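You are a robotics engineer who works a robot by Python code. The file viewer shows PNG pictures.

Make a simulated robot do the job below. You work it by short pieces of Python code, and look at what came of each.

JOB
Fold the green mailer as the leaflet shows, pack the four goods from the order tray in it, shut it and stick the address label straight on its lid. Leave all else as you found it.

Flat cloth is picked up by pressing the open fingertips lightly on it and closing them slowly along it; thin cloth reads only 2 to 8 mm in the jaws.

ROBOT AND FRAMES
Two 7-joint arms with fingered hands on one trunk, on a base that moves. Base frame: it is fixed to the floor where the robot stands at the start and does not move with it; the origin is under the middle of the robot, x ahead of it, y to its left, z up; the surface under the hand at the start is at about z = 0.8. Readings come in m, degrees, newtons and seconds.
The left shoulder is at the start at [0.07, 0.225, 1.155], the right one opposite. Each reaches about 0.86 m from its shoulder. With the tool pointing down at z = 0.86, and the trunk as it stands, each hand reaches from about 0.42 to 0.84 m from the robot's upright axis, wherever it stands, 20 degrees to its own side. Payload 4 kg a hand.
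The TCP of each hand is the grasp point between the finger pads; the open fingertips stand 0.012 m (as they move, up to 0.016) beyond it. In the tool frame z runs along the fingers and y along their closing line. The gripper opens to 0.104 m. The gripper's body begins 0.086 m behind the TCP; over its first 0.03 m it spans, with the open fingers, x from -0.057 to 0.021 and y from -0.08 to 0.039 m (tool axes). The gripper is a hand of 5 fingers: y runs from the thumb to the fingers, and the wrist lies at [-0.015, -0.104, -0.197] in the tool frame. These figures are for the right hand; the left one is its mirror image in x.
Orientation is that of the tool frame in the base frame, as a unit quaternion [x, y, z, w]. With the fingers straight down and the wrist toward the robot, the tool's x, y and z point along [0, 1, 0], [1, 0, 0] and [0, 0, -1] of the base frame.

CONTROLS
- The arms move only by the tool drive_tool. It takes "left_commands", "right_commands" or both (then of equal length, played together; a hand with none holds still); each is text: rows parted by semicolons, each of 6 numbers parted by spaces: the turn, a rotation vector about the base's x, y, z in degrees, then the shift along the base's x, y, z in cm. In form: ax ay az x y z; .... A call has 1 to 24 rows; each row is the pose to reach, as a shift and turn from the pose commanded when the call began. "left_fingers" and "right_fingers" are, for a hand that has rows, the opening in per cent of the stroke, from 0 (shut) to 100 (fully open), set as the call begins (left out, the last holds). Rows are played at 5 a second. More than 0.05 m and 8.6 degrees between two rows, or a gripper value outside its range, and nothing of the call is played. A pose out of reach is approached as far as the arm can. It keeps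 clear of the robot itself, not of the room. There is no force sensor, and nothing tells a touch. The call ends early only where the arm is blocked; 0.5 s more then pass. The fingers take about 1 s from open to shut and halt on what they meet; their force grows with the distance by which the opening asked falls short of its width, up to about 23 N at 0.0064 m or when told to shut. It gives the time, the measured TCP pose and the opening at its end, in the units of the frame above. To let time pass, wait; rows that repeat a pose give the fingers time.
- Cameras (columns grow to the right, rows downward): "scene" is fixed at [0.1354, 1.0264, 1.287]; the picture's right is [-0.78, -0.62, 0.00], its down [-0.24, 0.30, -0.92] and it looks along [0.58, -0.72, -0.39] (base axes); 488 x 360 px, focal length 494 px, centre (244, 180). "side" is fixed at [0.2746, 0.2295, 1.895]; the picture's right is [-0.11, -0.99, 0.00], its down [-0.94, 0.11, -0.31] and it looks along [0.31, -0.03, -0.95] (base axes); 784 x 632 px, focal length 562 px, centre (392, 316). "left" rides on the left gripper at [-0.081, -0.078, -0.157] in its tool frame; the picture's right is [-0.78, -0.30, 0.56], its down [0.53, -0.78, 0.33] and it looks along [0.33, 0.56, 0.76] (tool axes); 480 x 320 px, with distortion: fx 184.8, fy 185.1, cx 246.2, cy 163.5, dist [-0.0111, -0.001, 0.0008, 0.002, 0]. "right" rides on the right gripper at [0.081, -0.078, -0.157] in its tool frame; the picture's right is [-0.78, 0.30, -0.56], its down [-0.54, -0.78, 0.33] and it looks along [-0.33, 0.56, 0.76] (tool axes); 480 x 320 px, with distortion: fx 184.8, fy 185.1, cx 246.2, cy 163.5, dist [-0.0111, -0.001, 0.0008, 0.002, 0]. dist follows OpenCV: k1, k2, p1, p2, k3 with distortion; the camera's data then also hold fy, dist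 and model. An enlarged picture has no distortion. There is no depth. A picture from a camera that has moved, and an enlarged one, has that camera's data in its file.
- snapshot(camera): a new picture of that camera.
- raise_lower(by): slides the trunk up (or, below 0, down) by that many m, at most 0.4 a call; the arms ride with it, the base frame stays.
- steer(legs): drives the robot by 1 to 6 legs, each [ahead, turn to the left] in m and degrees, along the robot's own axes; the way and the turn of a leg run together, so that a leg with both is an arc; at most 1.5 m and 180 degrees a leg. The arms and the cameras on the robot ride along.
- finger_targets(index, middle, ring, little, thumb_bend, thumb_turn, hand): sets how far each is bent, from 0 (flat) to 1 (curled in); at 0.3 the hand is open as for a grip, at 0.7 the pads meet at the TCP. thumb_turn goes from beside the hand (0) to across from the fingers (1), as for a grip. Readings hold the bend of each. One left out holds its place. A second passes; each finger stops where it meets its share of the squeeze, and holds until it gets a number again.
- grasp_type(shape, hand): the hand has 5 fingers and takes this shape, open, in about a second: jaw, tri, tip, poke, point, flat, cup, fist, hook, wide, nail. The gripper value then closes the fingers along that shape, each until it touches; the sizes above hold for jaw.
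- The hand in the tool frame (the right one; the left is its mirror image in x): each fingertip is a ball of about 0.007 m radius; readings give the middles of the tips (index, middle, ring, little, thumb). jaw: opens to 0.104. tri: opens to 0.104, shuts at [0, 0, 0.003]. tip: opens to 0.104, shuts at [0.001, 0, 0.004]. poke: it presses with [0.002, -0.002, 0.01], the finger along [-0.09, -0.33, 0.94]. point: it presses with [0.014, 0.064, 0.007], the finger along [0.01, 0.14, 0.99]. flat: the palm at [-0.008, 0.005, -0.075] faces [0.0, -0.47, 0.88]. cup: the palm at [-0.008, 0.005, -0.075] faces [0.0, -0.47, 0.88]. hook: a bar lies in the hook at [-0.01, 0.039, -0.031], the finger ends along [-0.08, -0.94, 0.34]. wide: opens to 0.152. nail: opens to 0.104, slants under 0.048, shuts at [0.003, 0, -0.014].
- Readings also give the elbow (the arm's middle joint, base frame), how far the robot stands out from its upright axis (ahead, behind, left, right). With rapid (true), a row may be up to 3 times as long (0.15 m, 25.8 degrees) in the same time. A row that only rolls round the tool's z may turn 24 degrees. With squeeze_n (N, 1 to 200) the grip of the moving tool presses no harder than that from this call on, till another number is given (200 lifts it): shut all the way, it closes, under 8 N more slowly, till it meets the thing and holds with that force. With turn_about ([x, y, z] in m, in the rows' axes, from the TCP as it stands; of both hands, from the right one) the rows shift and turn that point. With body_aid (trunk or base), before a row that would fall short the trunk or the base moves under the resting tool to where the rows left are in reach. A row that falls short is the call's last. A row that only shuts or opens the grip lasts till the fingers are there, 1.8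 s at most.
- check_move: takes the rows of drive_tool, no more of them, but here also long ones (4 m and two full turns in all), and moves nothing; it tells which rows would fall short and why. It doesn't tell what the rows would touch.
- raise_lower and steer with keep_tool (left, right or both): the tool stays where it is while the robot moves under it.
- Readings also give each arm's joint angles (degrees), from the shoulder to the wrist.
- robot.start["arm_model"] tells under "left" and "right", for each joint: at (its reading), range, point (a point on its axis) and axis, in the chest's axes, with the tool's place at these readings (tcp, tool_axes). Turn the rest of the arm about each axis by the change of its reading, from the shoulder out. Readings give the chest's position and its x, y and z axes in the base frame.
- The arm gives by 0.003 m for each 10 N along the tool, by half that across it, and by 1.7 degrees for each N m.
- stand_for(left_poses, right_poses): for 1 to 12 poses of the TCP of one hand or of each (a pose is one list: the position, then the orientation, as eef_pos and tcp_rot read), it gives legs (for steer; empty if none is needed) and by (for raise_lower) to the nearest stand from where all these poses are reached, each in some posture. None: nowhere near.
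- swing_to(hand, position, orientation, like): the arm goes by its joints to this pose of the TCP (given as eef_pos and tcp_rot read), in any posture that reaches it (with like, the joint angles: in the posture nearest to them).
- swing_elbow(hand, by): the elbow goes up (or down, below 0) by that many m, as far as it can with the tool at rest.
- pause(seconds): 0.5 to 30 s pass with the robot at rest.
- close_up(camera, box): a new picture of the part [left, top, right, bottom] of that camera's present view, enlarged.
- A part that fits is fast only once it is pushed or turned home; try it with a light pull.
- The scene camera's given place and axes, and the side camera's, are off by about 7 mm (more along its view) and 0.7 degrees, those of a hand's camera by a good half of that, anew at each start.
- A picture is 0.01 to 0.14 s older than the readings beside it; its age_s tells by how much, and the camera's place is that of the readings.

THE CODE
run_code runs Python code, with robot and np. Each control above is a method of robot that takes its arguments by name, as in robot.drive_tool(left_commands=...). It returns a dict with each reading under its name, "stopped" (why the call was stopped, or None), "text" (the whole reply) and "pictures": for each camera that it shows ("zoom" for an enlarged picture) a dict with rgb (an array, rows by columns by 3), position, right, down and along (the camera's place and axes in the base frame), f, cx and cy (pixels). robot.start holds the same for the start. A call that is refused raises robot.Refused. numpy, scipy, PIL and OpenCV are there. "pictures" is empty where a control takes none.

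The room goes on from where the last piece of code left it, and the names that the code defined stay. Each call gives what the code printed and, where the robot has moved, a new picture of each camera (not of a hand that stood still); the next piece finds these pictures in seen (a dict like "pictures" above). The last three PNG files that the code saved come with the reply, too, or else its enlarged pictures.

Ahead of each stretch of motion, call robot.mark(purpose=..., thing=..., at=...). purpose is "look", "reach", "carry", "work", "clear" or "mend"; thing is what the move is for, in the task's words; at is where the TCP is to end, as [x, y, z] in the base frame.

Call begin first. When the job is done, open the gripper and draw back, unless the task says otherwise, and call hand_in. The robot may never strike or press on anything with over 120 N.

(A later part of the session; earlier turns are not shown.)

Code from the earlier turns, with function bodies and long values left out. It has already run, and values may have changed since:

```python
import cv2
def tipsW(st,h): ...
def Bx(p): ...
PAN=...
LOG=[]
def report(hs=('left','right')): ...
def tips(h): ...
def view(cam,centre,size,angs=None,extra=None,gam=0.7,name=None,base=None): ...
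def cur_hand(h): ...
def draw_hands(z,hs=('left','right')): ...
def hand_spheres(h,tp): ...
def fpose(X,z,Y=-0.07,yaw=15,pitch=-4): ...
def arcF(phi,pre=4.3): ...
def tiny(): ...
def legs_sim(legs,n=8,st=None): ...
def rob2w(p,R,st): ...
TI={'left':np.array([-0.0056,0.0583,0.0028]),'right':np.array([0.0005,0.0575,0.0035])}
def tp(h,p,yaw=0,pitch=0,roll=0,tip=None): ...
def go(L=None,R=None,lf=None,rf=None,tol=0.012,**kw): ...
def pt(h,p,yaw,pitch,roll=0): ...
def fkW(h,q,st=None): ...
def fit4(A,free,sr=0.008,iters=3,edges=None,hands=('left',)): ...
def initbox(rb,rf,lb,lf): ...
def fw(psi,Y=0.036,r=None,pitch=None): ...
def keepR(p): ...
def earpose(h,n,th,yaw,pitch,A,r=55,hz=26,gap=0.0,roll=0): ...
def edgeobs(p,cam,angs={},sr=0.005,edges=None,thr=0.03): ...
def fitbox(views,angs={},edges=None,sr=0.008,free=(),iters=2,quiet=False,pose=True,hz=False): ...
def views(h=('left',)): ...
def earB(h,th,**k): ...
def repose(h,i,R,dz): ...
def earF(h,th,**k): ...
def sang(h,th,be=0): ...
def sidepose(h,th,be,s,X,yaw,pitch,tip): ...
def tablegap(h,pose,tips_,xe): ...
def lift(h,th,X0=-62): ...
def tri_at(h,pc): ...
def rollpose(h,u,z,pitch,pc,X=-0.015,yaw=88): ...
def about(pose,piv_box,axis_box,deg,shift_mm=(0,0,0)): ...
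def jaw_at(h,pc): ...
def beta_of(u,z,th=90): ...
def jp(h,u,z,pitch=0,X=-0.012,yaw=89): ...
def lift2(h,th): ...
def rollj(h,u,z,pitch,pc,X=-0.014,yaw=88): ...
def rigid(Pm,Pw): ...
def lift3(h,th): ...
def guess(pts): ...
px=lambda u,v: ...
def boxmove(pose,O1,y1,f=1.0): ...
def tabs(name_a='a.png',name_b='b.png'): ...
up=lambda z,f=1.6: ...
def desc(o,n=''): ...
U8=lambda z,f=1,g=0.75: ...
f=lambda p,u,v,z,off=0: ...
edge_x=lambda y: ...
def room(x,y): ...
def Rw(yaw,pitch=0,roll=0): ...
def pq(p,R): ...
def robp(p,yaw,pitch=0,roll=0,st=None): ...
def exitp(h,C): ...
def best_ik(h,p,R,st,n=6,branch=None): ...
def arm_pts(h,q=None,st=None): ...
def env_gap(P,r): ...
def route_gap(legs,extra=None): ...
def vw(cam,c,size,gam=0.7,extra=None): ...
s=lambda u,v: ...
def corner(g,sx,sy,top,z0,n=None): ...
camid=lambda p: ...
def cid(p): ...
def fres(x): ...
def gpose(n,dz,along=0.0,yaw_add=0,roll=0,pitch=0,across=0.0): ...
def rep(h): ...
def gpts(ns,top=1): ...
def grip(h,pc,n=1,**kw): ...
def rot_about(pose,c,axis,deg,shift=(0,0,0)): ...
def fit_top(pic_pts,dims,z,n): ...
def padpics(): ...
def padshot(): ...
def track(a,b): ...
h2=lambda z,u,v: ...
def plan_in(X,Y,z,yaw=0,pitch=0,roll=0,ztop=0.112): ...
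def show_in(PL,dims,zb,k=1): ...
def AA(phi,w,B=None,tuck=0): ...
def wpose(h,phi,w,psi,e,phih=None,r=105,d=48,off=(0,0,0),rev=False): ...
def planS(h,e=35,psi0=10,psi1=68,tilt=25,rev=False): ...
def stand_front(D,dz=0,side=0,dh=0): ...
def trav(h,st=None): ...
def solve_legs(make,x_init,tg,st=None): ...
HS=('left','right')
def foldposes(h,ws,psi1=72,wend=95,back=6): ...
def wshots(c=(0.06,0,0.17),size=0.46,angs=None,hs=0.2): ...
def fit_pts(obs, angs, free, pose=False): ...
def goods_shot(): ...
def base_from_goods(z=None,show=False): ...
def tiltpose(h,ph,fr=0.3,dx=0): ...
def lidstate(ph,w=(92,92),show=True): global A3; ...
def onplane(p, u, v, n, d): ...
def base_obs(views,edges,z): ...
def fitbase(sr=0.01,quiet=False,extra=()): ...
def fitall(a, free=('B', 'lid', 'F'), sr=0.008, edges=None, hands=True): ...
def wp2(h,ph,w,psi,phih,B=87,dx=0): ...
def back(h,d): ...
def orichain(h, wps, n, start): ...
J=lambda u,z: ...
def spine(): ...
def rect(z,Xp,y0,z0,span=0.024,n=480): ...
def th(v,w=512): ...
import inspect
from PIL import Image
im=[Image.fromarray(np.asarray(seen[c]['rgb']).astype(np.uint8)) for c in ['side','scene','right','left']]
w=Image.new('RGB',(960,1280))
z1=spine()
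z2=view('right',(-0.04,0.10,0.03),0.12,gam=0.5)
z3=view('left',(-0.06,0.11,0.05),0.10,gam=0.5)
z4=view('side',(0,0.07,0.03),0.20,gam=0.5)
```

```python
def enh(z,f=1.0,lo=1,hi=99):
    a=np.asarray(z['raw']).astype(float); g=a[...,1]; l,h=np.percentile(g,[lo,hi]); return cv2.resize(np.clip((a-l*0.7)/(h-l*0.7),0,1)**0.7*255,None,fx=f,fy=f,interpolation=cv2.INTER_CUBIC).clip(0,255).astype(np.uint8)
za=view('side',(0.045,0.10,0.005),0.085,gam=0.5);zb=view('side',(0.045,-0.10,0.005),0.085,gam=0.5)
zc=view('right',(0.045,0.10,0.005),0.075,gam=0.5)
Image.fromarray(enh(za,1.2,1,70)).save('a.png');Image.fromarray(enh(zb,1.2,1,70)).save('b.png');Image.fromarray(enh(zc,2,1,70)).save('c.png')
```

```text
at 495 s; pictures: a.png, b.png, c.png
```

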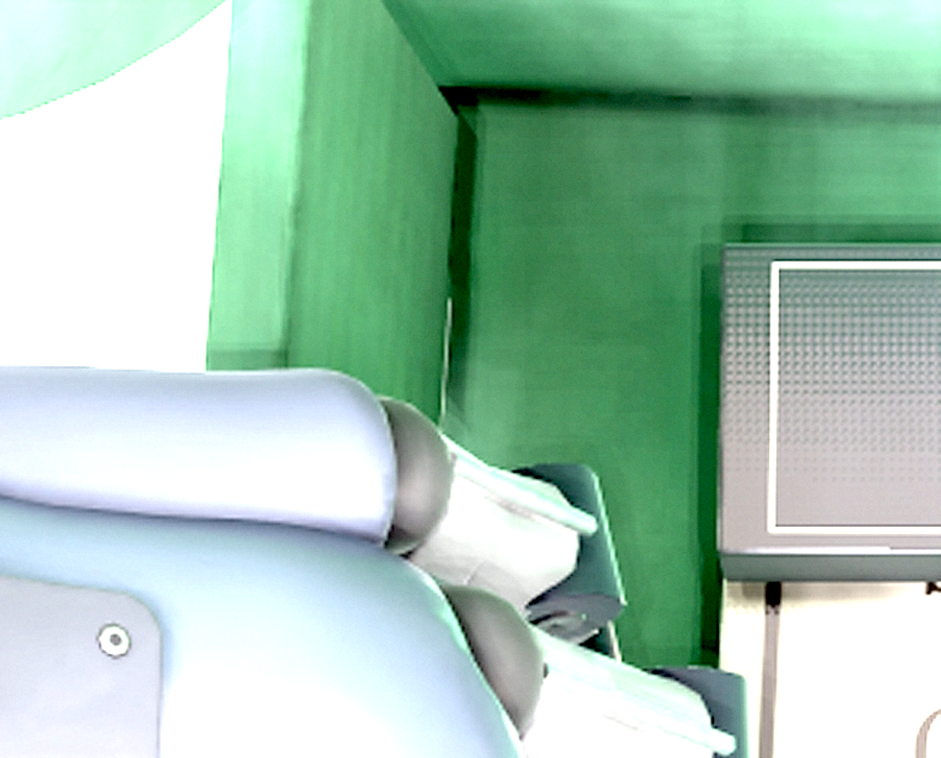

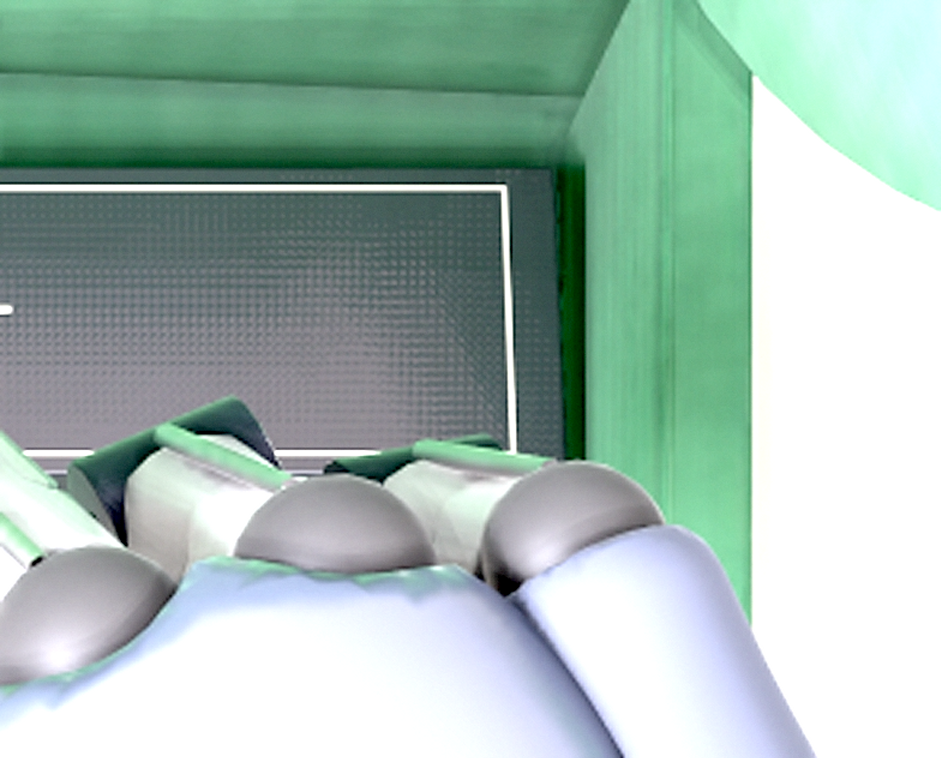

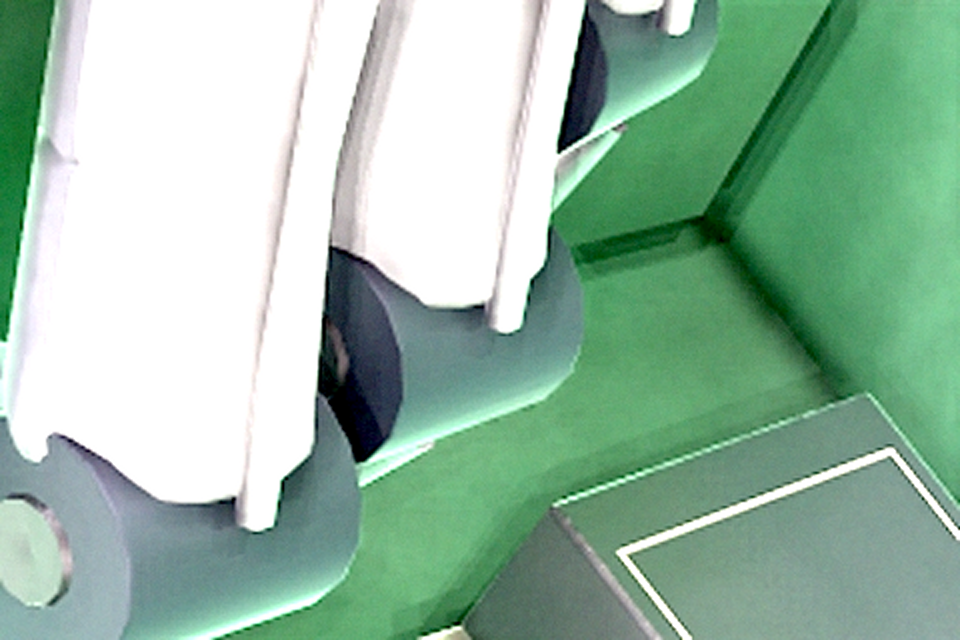

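```python
for k,v in list(globals().items()):
    if isinstance(v,dict) and 'rgb' in v: print(k,np.asarray(v['rgb']).shape,round(v['f']),np.round(v['position'],2),end=' | ')
import os; print(sorted(os.listdir('.')))
for (u,v) in [(448,300),(442,425),(455,120),(290,300),(210,300)]:
    print((u,v),[(onplane(za,u/1.2,v/1.2,np.array([0,0,1.]),zz)*1e3).round(1) for zz in (0.002,0.076)])
for (u,v) in [(585,300),(667,300),(751,300)]:
    print((u,v),[(onplane(zb,u/1.2,v/1.2,np.array([0,0,1.]),zz)*1e3).round(1) for zz in (0.002,0.076)])
tiny()
```

```text
S0 (320, 480, 3) 327 [ 0.45 -1.04  1.  ] | zs0 (632, 784, 3) 1367 [0.27 0.23 1.9 ] | zc0 (360, 488, 3) 928 [0.14 1.03 1.29] | zl0 (320, 480, 3) 222 [0.51 0.13 1.17] | z1 (320, 480, 3) 2726 [0.27 0.18 1.06] | z2 (320, 480, 3) 1019 [0.27 0.18 1.06] | z3 (320, 480, 3) 777 [0.37 0.4  0.98] | z4 (632, 784, 3) 4230 [0.28 0.23 1.9 ] | z5 (360, 488, 3) 1700 [0.14 1.02 1.29] | z6 (320, 480, 3) 940 [0.33 0.12 0.97] | z7 (632, 784, 3) 8996 [0.28 0.23 1.9 ] | d (320, 480, 3) 1947 [0.27 0.18 1.06] | a (632, 784, 3) 2734 [0.28 0.23 1.9 ] | b (320, 480, 3) 659 [0.27 0.18 1.06] | sd (632, 784, 3) 2755 [0.28 0.23 1.9 ] | p (320, 480, 3) 185 [0.38 0.41 0.97] | z1_ (632, 784, 3) 1269 [0.27 0.23 1.9 ] | z2_ (360, 488, 3) 659 [0.14 1.03 1.29] | zs (632, 784, 3) 1638 [0.28 0.23 1.9 ] | zl (320, 480, 3) 401 [0.38 0.55 1.19] | zA (320, 480, 3) 634 [0.33 0.11 0.96] | sd_ (632, 784, 3) 562 [0.28 0.23 1.9 ] | za (632, 784, 3) 8996 [0.28 0.23 1.9 ] | zb (632, 784, 3) 8996 [0.28 0.23 1.9 ] | zc (320, 480, 3) 2184 [0.27 0.18 1.06] | z8 (360, 488, 3) 5934 [0.14 1.02 1.29] | zl2 (632, 784, 3) 5922 [0.28 0.23 1.9 ] | z4b (320, 480, 3) 2672 [0.33 0.12 0.97] | z3b (320, 480, 3) 1798 [0.31 0.29 1.02] | z3c (320, 480, 3) 1478 [0.31 0.29 1.02] | zz (632, 784, 3)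 3993 [0.28 0.23 1.9 ] | ze (320, 480, 3) 1784 [0.38 0.02 0.97] | sc (360, 488, 3) 1576 [0.14 1.02 1.29] | zd (320, 480, 3) 2726 [-0.31 -0.74  1.05] | z_ (632, 784, 3) 8461 [0.28 0.23 1.9 ] | zf (320, 480, 3) 1827 [0.41 0.42 0.97] | zg (360, 488, 3) 7912 [0.14 1.02 1.29] | zh (320, 480, 3) 1478 [0.41 0.42 0.97] | zi (320, 480, 3) 1465 [0.38 0.02 0.97] | T1 (320, 480, 3) 185 [ 0.09 -0.38  1.1 ] | zr (320, 480, 3) 382 [ 0.26 -0.03  1.18] | G1 (320, 480, 3) 1585 [-0.17 -0.83  1.06] | G2 (320, 480, 3) 1638 [-0.17 -0.83  1.06] | G3 (320, 480, 3) 876 [ 0.27 -0.73  1.13] | G4 (320, 480, 3) 1075 [ 0.27 -0.73  1.13] | G5 (360, 488, 3) 4239 [0.14 1.02 1.29] | GL (320, 480, 3) 440 [ 0.27 -0.73  1.13] | GR (320, 480, 3) 716 [-0.17 -0.83  1.06] | H1 (320, 480, 3) 557 [ 0.28 -0.79  1.09] | H2 (320, 480, 3) 1200 [-0.17 -0.83  1.05] | H3 (360, 488, 3) 4945 [0.14 1.02 1.29] | H4 (320, 480, 3) 1179 [ 0.28 -0.79  1.09] | H5 (320, 480, 3) 2256 [-0.17 -0.83  1.05] | S1 (320, 480, 3) 327 [ 0.45 -1.04  1.  ] | S2 (320, 480, 3) 327 [ 0.28 -0.79  1.07] | pa (320, 480, 3) 590 [ 0.53 -0.98  0.95] | pb (320, 480, 3) 590 [ 0.52 -0.98  0.98] | LBL_SIDE (632, 784, 3) 3643 [0.28 0.23 1.9 ] | pc_ (320, 480, 3) 590 [ 0.29 -0.79  1.05] | LBL_L (320, 480, 3) 862 [ 0.35 -0.14  1.09] | LBL_R (320, 480, 3) 1214 [ 0.41 -0.64  1.06] | z0 (320, 480, 3) 386 [ 0.3  -0.81  1.1 ] | zb2 (320, 480, 3) 2726 [-0.1  -0.86  1.06] | pd_ (320, 480, 3) 590 [ 0.42 -0.19  1.05] | LBL_L2 (320, 480, 3) 760 [ 0.42 -0.19  1.05] | GREF (632, 784, 3) 2776 [0.28 0.23 1.9 ] | b2 (320, 480, 3) 1876 [0.38 0.29 1.13] | raw (632, 784, 3) 2776 [0.28 0.23 1.9 ] | sr_ (360, 488, 3) 5886 [0.14 1.02 1.29] | lr_ (320, 480, 3) 1545 [0.37 0.4  0.98] | ['.link', '.mark', '.new', '.shown', 'a.png', 'b.png', 'c.png', 'now.json', 'pics', 'printed.txt',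 't.png']
(448, 300) [array([ 53.6, 103.6,   2. ]), array([37. , 97.3, 76. ])]
(442, 425) [array([ 40.4, 103.4,   2. ]), array([24.7, 97.1, 76. ])]
(455, 120) [array([ 72.7, 104.1,   2. ]), array([54.8, 97.8, 76. ])]
(290, 300) [array([ 52.9, 120. ,   2. ]), array([ 36.3, 112.6,  76. ])]
(210, 300) [array([ 52.5, 128.2,   2. ]), array([ 36. , 120.3,  76. ])]
(585, 300) [array([  54.5, -111.4,    2. ]), array([  37.9, -103.1,   76. ])]
(667, 300) [array([  54.9, -119.8,    2. ]), array([  38.2, -111. ,   76. ])]
(751, 300) [array([  55.3, -128.5,    2. ]), array([  38.6, -119.1,   76. ])]
at 495 s; pictures: none, as the robot has not moved
```

```python
fs=sorted(os.listdir('pics')); print(len(fs)); print(fs[:40]); print(fs[-10:])
```

```text
4166
['000_left.json', '000_left.png', '000_right.json', '000_right.png', '000_scene.json', '000_scene.png', '000_side.json', '000_side.png', '001_left.json', '001_left.png', '001_right.json', '001_right.png', '001_scene.json', '001_scene.png', '001_side.json', '001_side.png', '002_zoom.json', '002_zoom.png', '003_zoom.json', '003_zoom.png', '004_zoom.json', '004_zoom.png', '005_zoom.json', '005_zoom.png', '006_zoom.json', '006_zoom.png', '007_zoom.json', '007_zoom.png', '008_zoom.json', '008_zoom.png', '009_zoom.json', '009_zoom.png', '010_zoom.json', '010_zoom.png', '011_zoom.json', '011_zoom.png', '012_zoom.json', '012_zoom.png', '013_zoom.json', '013_zoom.png']
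['995_scene.json', '995_scene.png', '995_side.json', '995_side.png', '997_zoom.json', '997_zoom.png', '998_zoom.json', '998_zoom.png', '999_zoom.json', '999_zoom.png']
at 495 s; pictures: none, as the robot has not moved
```

```python
from PIL import ImageDraw
zf_=sorted([f for f in fs if f.endswith('zoom.png')],key=lambda s:int(s.split('_')[0]))
print(len(zf_))
def sheet(L,name,w=196,h=150,nc=8):
    S=Image.new('RGB',(nc*w,((len(L)+nc-1)//nc)*h));D=ImageDraw.Draw(S)
    for i,f in enumerate(L):
        S.paste(Image.open('pics/'+f).convert('RGB').resize((w,h)),((i%nc)*w,(i//nc)*h));D.text(((i%nc)*w+2,(i//nc)*h+2),f.split('_')[0],fill=(255,0,0))
    S.save(name)
sheet(zf_[:48],'a.png')
```

```text
1012
at 495 s; pictures: a.png
```

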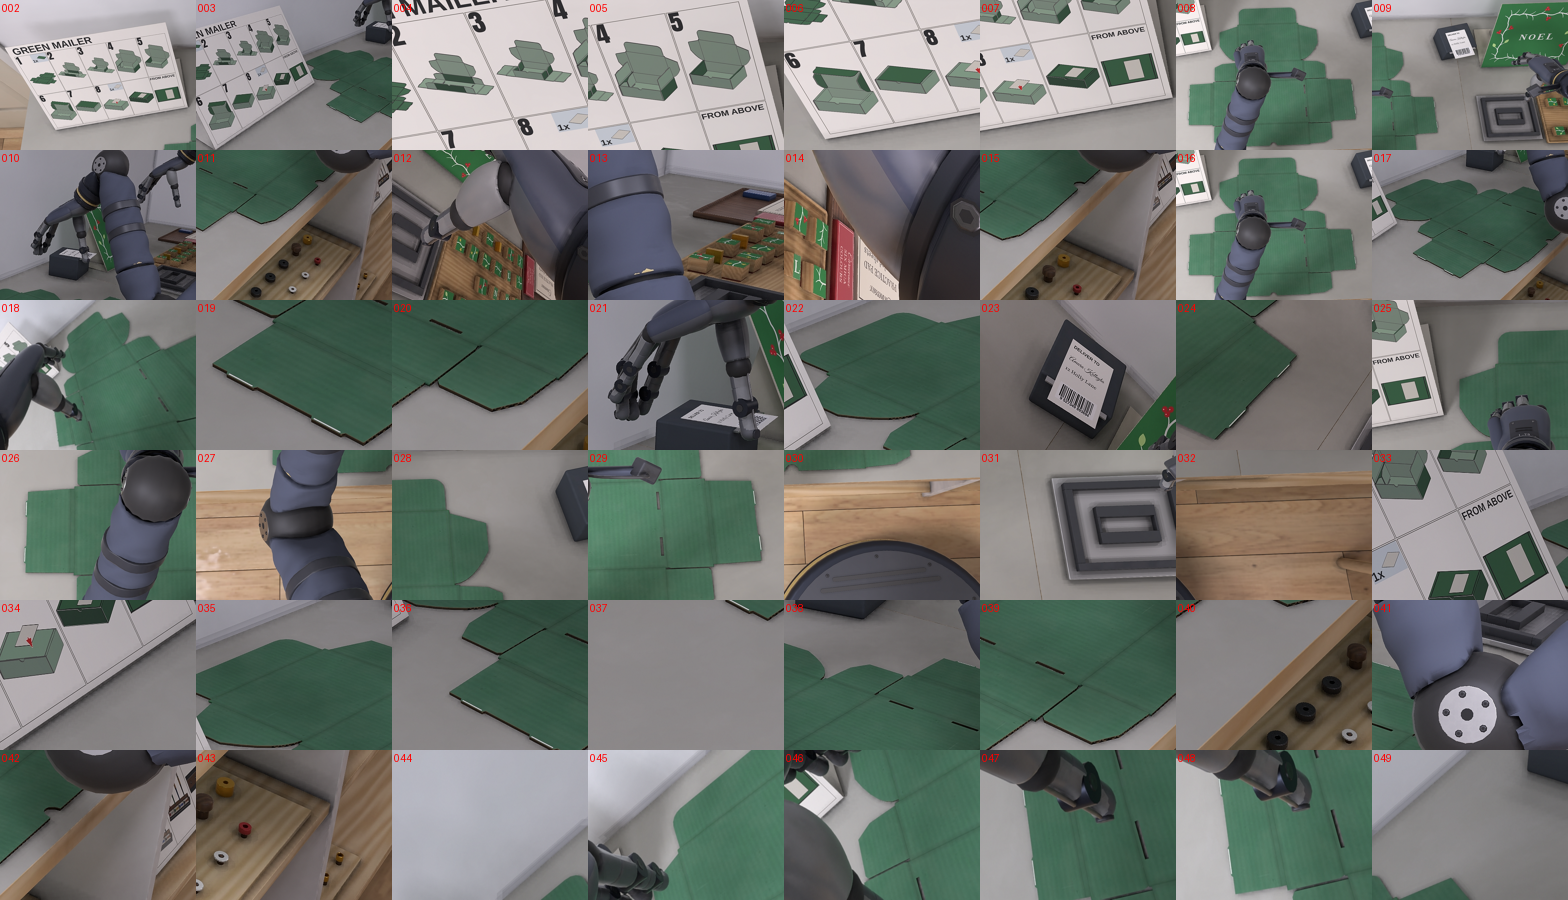

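```python
def ld(n,f=1,g=0.6,crop=None):
    im=Image.open('pics/%03d_zoom.png'%n).convert('RGB')
    if crop: im=im.crop(crop)
    a=(np.asarray(im)/255.)**g*255
    return cv2.resize(a.astype(np.uint8),None,fx=f,fy=f,interpolation=cv2.INTER_CUBIC)
Image.fromarray(ld(19,2.5)).save('a.png');Image.fromarray(ld(29,1.5)).save('b.png');Image.fromarray(ld(24,2.5)).save('c.png')
```

```text
at 495 s; pictures: a.png, b.png, c.png
```

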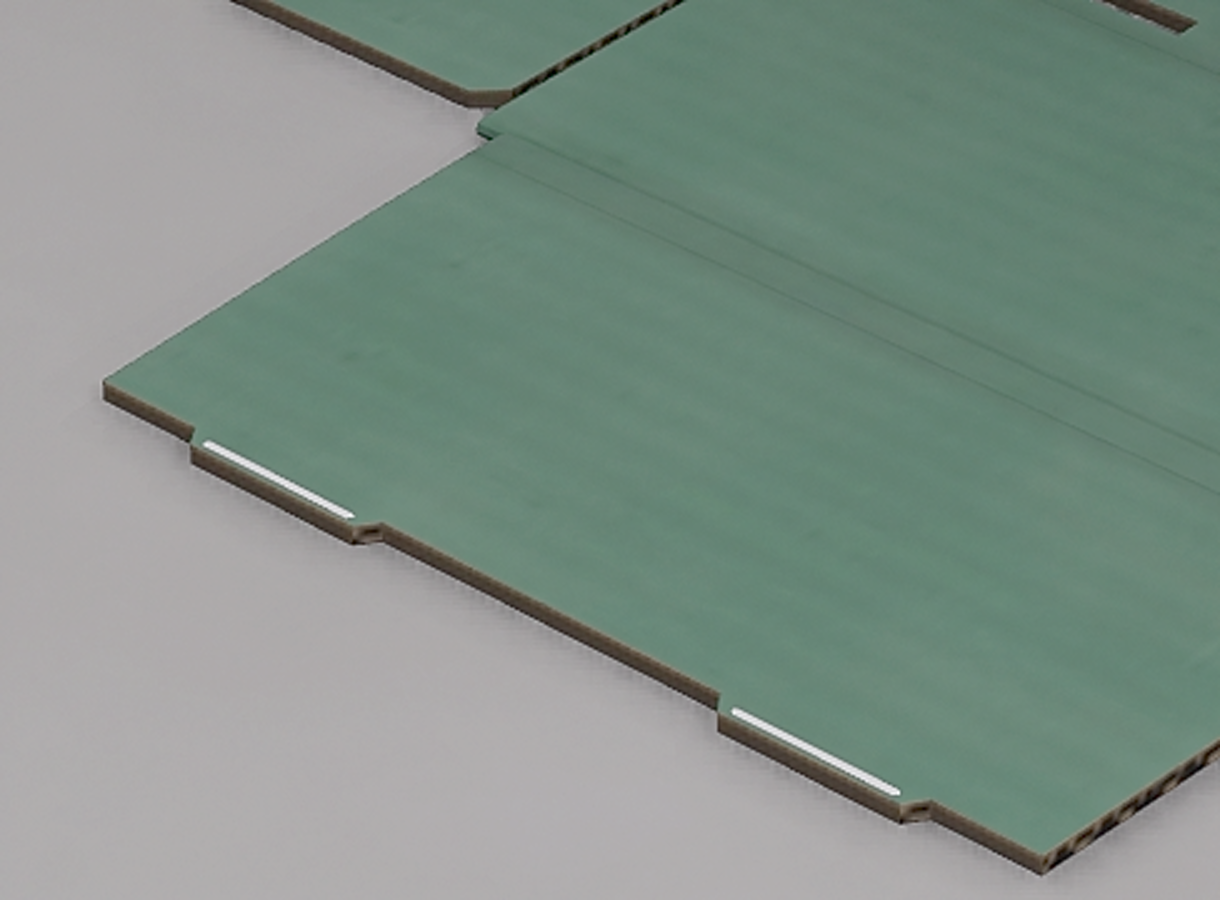

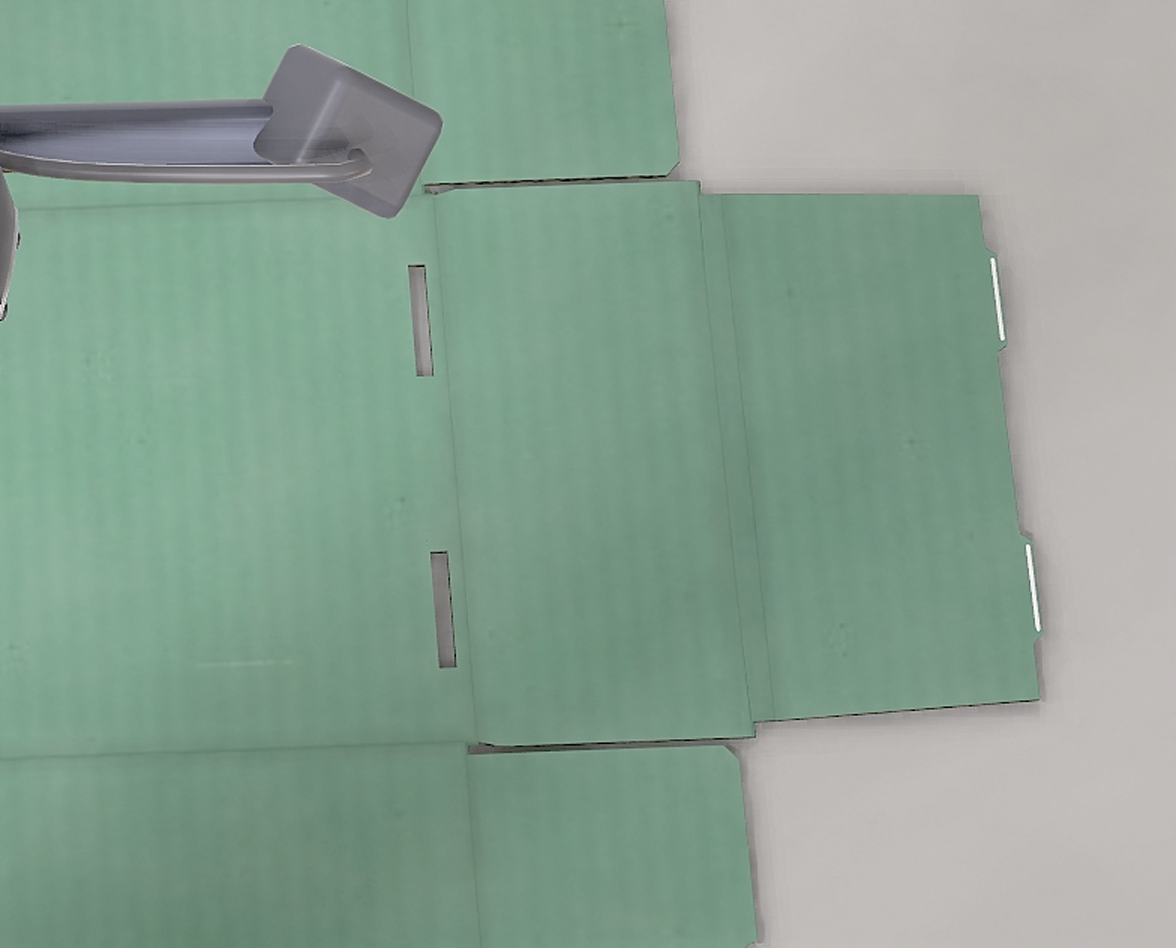

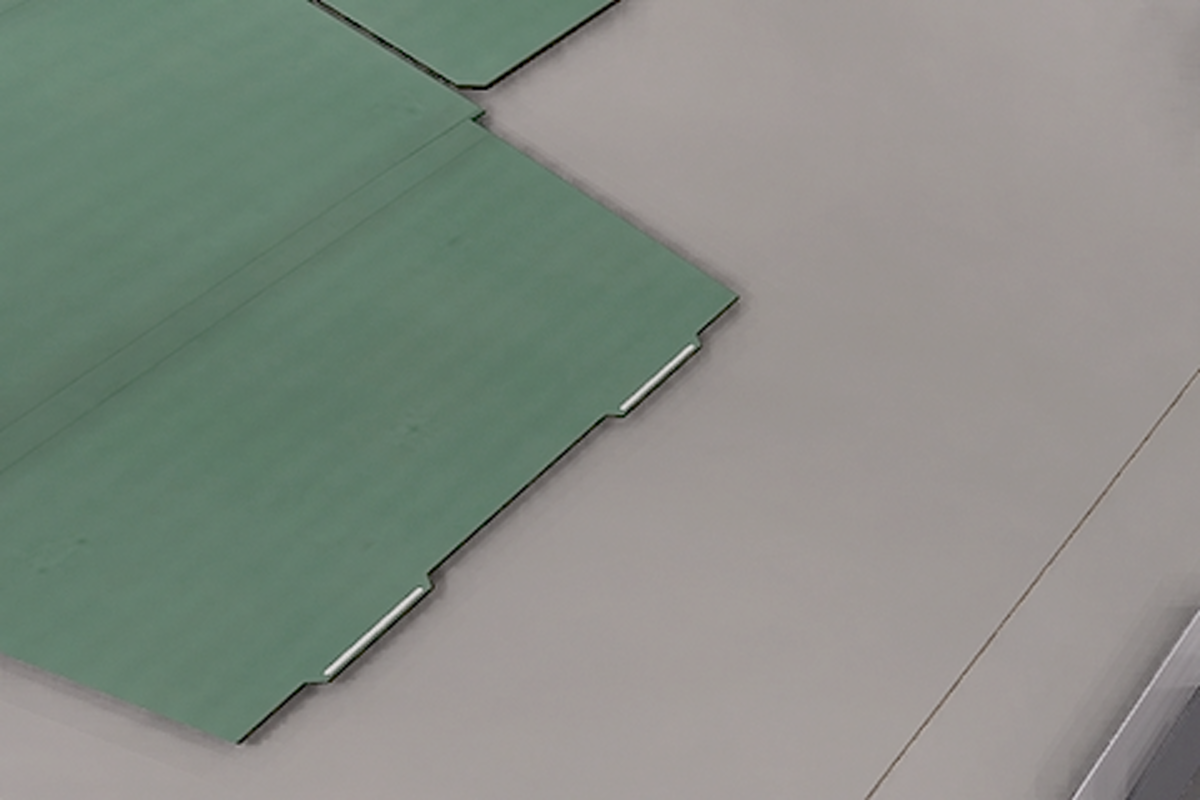

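```python
print(len(LOG)); print(LOG[-1].keys())
for e in LOG[-14:]:
    try:
        print(e['clock'],'L',(Bx(e['left_eef_pos'])*1e3).round(1),e['left_width'],'tips',(Bx(tipsW(e,'left'))*1e3).round(0)[[0,1,2,4]].tolist(),'R',(Bx(e['right_eef_pos'])*1e3).round(0))
    except Exception as ex: print(ex)
print({k:v for k,v in LOG[-1].items() if 'left' in k})
```

```text
202
dict_keys(['stopped', 'clock', 'left_eef_pos', 'left_tcp_rot', 'left_width', 'left_shape', 'left_bend', 'left_fingertips', 'left_joint angles', 'left_elbow', 'right_eef_pos', 'right_tcp_rot', 'right_width', 'right_shape', 'right_bend', 'right_fingertips', 'right_joint angles', 'right_elbow', 'trunk travel left (down, up)', 'robot x, y, heading', 'stands out', 'chest position', 'chest axes'])
474.0 L [ 61.3 123.8 185.8] 0.0 tips [[72.0, 125.0, 191.0], [59.0, 128.0, 178.0], [-4.0, 142.0, 206.0], [62.0, 115.0, 186.0]] R [ 55. -92. 188.]
475.5 L [ 16.1 121.1 172.9] 0.0 tips [[27.0, 123.0, 180.0], [17.0, 126.0, 165.0], [-52.0, 139.0, 185.0], [17.0, 112.0, 173.0]] R [ 11. -92. 174.]
477.3 L [ 58.  142.3 187.3] 0.0 tips [[67.0, 140.0, 191.0], [57.0, 147.0, 177.0], [4.0, 178.0, 216.0], [56.0, 134.0, 186.0]] R [  49. -122.  186.]
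479.5 L [ 57.8 141.9 186.9] 0.027 tips [[77.0, 155.0, 187.0], [65.0, 160.0, 174.0], [8.0, 171.0, 209.0], [48.0, 122.0, 189.0]] R [  50. -122.  186.]
484.8 L [-39.2 112.5 121.2] 0.027 tips [[-46.0, 91.0, 117.0], [-28.0, 93.0, 117.0], [-14.0, 122.0, 177.0], [-41.0, 133.0, 118.0]] R [-34. -43. 154.]
485.6 L [-33.7 109.9 112.2] 0.027 tips [[-43.0, 89.0, 108.0], [-24.0, 89.0, 108.0], [-9.0, 116.0, 168.0], [-34.0, 131.0, 109.0]] R [-33. -35. 151.]
486.5 L [-33.2 110.3 112.1] 0.1021 tips [[-40.0, 52.0, 110.0], [-22.0, 52.0, 108.0], [-5.0, 58.0, 110.0], [-33.0, 169.0, 110.0]] R [-33. -36. 150.]
487.8 L [-31.5 109.1  40.2] 0.0466 tips [[-37.0, 80.0, 37.0], [-21.0, 78.0, 37.0], [-4.0, 77.0, 40.0], [-31.0, 140.0, 37.0]] R [-33. -36. 150.]
488.9 L [-33.1 121.1  34.1] 0.0324 tips [[-40.0, 99.0, 30.0], [-22.0, 98.0, 32.0], [-5.0, 100.0, 34.0], [-32.0, 140.0, 31.0]] R [-33. -36. 150.]
490.8 L [-32.9 119.   21. ] 0.0224 tips [[-39.0, 100.0, 17.0], [-22.0, 100.0, 16.0], [-5.0, 100.0, 21.0], [-33.0, 138.0, 17.0]] R [-33. -36. 150.]
492.2 L [-34.3 119.1  19.1] 0.0106 tips [[-41.0, 107.0, 15.0], [-23.0, 105.0, 18.0], [-6.0, 104.0, 20.0], [-34.0, 123.0, 16.0]] R [-33. -36. 150.]
492.5 L [-34.1 119.   18.9] 0.0104 tips [[-41.0, 106.0, 15.0], [-22.0, 105.0, 18.0], [-6.0, 104.0, 20.0], [-35.0, 124.0, 17.0]] R [-33. -36. 150.]
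493.2 L [-33.6 119.   18.6] 0.0105 tips [[-41.0, 106.0, 15.0], [-23.0, 106.0, 17.0], [-5.0, 104.0, 20.0], [-34.0, 124.0, 17.0]] R [-32. -35. 152.]
494.5 L [-34.5 118.8  13.6] 0.0161 tips [[-42.0, 95.0, 10.0], [-23.0, 93.0, 14.0], [-6.0, 94.0, 15.0], [-34.0, 126.0, 11.0]] R [-32. -36. 152.]
{'left_eef_pos': [0.4478, 0.3169, 0.8141], 'left_tcp_rot': [0.997, -0.072, -0.001, 0.003], 'left_width': 0.0161, 'left_shape': 'fingers', 'left_bend': [0.57, 0.57, 0.57, 0.57, 0.68, 1.0], 'left_fingertips': [[-0.0072, 0.0233, 0.0042], [0.011, 0.0257, 0.0], [0.0284, 0.025, -0.0008], [0.0428, 0.0273, -0.0123], [0.0005, -0.007, 0.0023]], 'left_joint angles': [54.0, 32.5, -60.4, 83.7, 87.1, -68.2, -49.3], 'left_elbow': [0.2777, 0.6584, 0.9998], 'trunk travel left (down, up)': [-0.656, 0.284]}
at 495 s; pictures: none, as the robot has not moved
```

```python
sheet(zf_[-64:],'a.png')
```

```text
at 495 s; pictures: a.png
```

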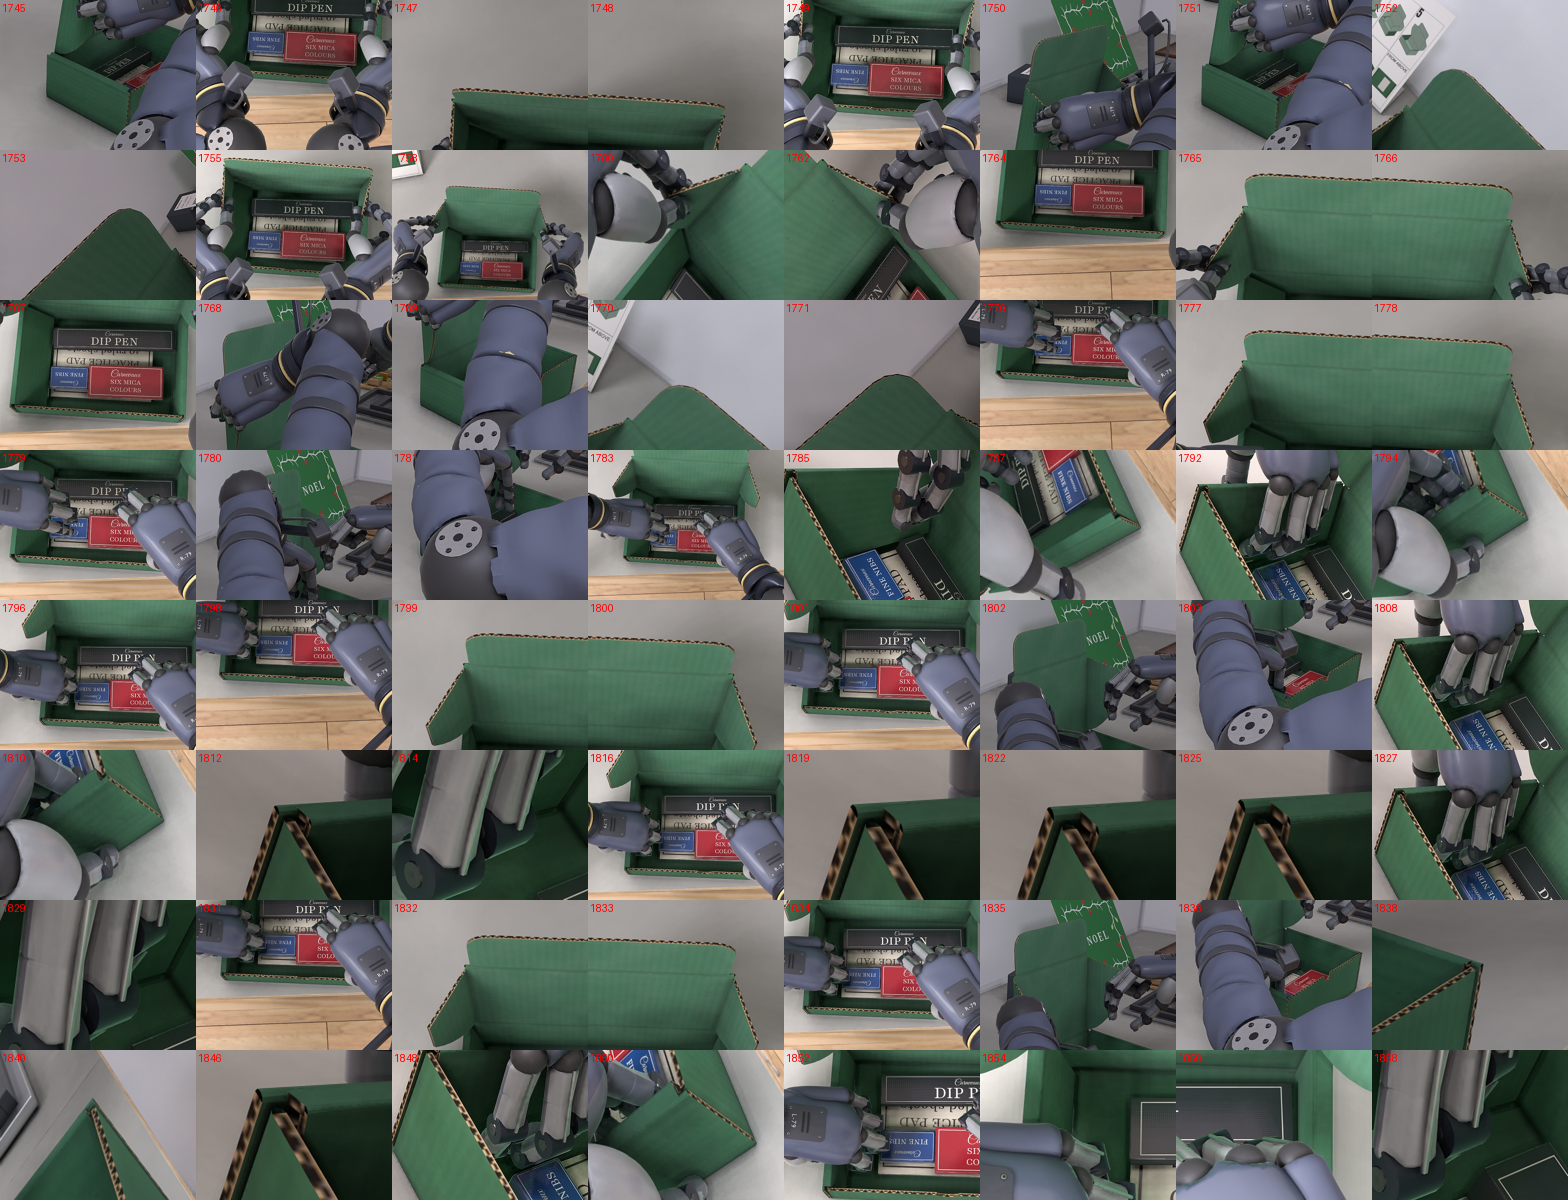

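```python
Image.fromarray(np.vstack([np.hstack([ld(1812,1.6,0.5),ld(1822,1.6,0.5)]),np.hstack([ld(1825,1.6,0.5),ld(1838,1.6,0.5)])])).save('a.png')
Image.fromarray(np.hstack([ld(1814,1.6,0.4),ld(1829,1.6,0.4)])).save('b.png')
Image.fromarray(ld(1816,2.2,0.45,crop=(50,100,500,560))).save('c.png')
```

```text
Traceback (most recent call last):
  File "code256", line 1, in <module>
    Image.fromarray(np.vstack([np.hstack([ld(1812,1.6,0.5),ld(1822,1.6,0.5)]),np.hstack([ld(1825,1.6,0.5),ld(1838,1.6,0.5)])])).save('a.png')
                                                                              ~~~~~~~~~^^^^^^^^^^^^^^^^^^^^^^^^^^^^^^^^^^^^^
ValueError: all the input array dimensions except for the concatenation axis must match exactly, but along dimension 0, the array at index 0 has size 512 and the array at index 1 has size 576
at 495 s; pictures: none, as the robot has not moved
```

```python
Image.fromarray(np.vstack([np.hstack([ld(1812,1.6,0.5),ld(1822,1.6,0.5)]),np.hstack([ld(1825,1.6,0.5),ld(1838,1.6,0.5)[:512,:768]])])).save('a.png')
Image.fromarray(np.hstack([ld(1814,1.6,0.4),ld(1829,1.6,0.4)])).save('b.png')
Image.fromarray(ld(1816,2.2,0.45,crop=(50,100,500,560))).save('c.png')
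```

```text
at 495 s; pictures: a.png, b.png, c.png
```

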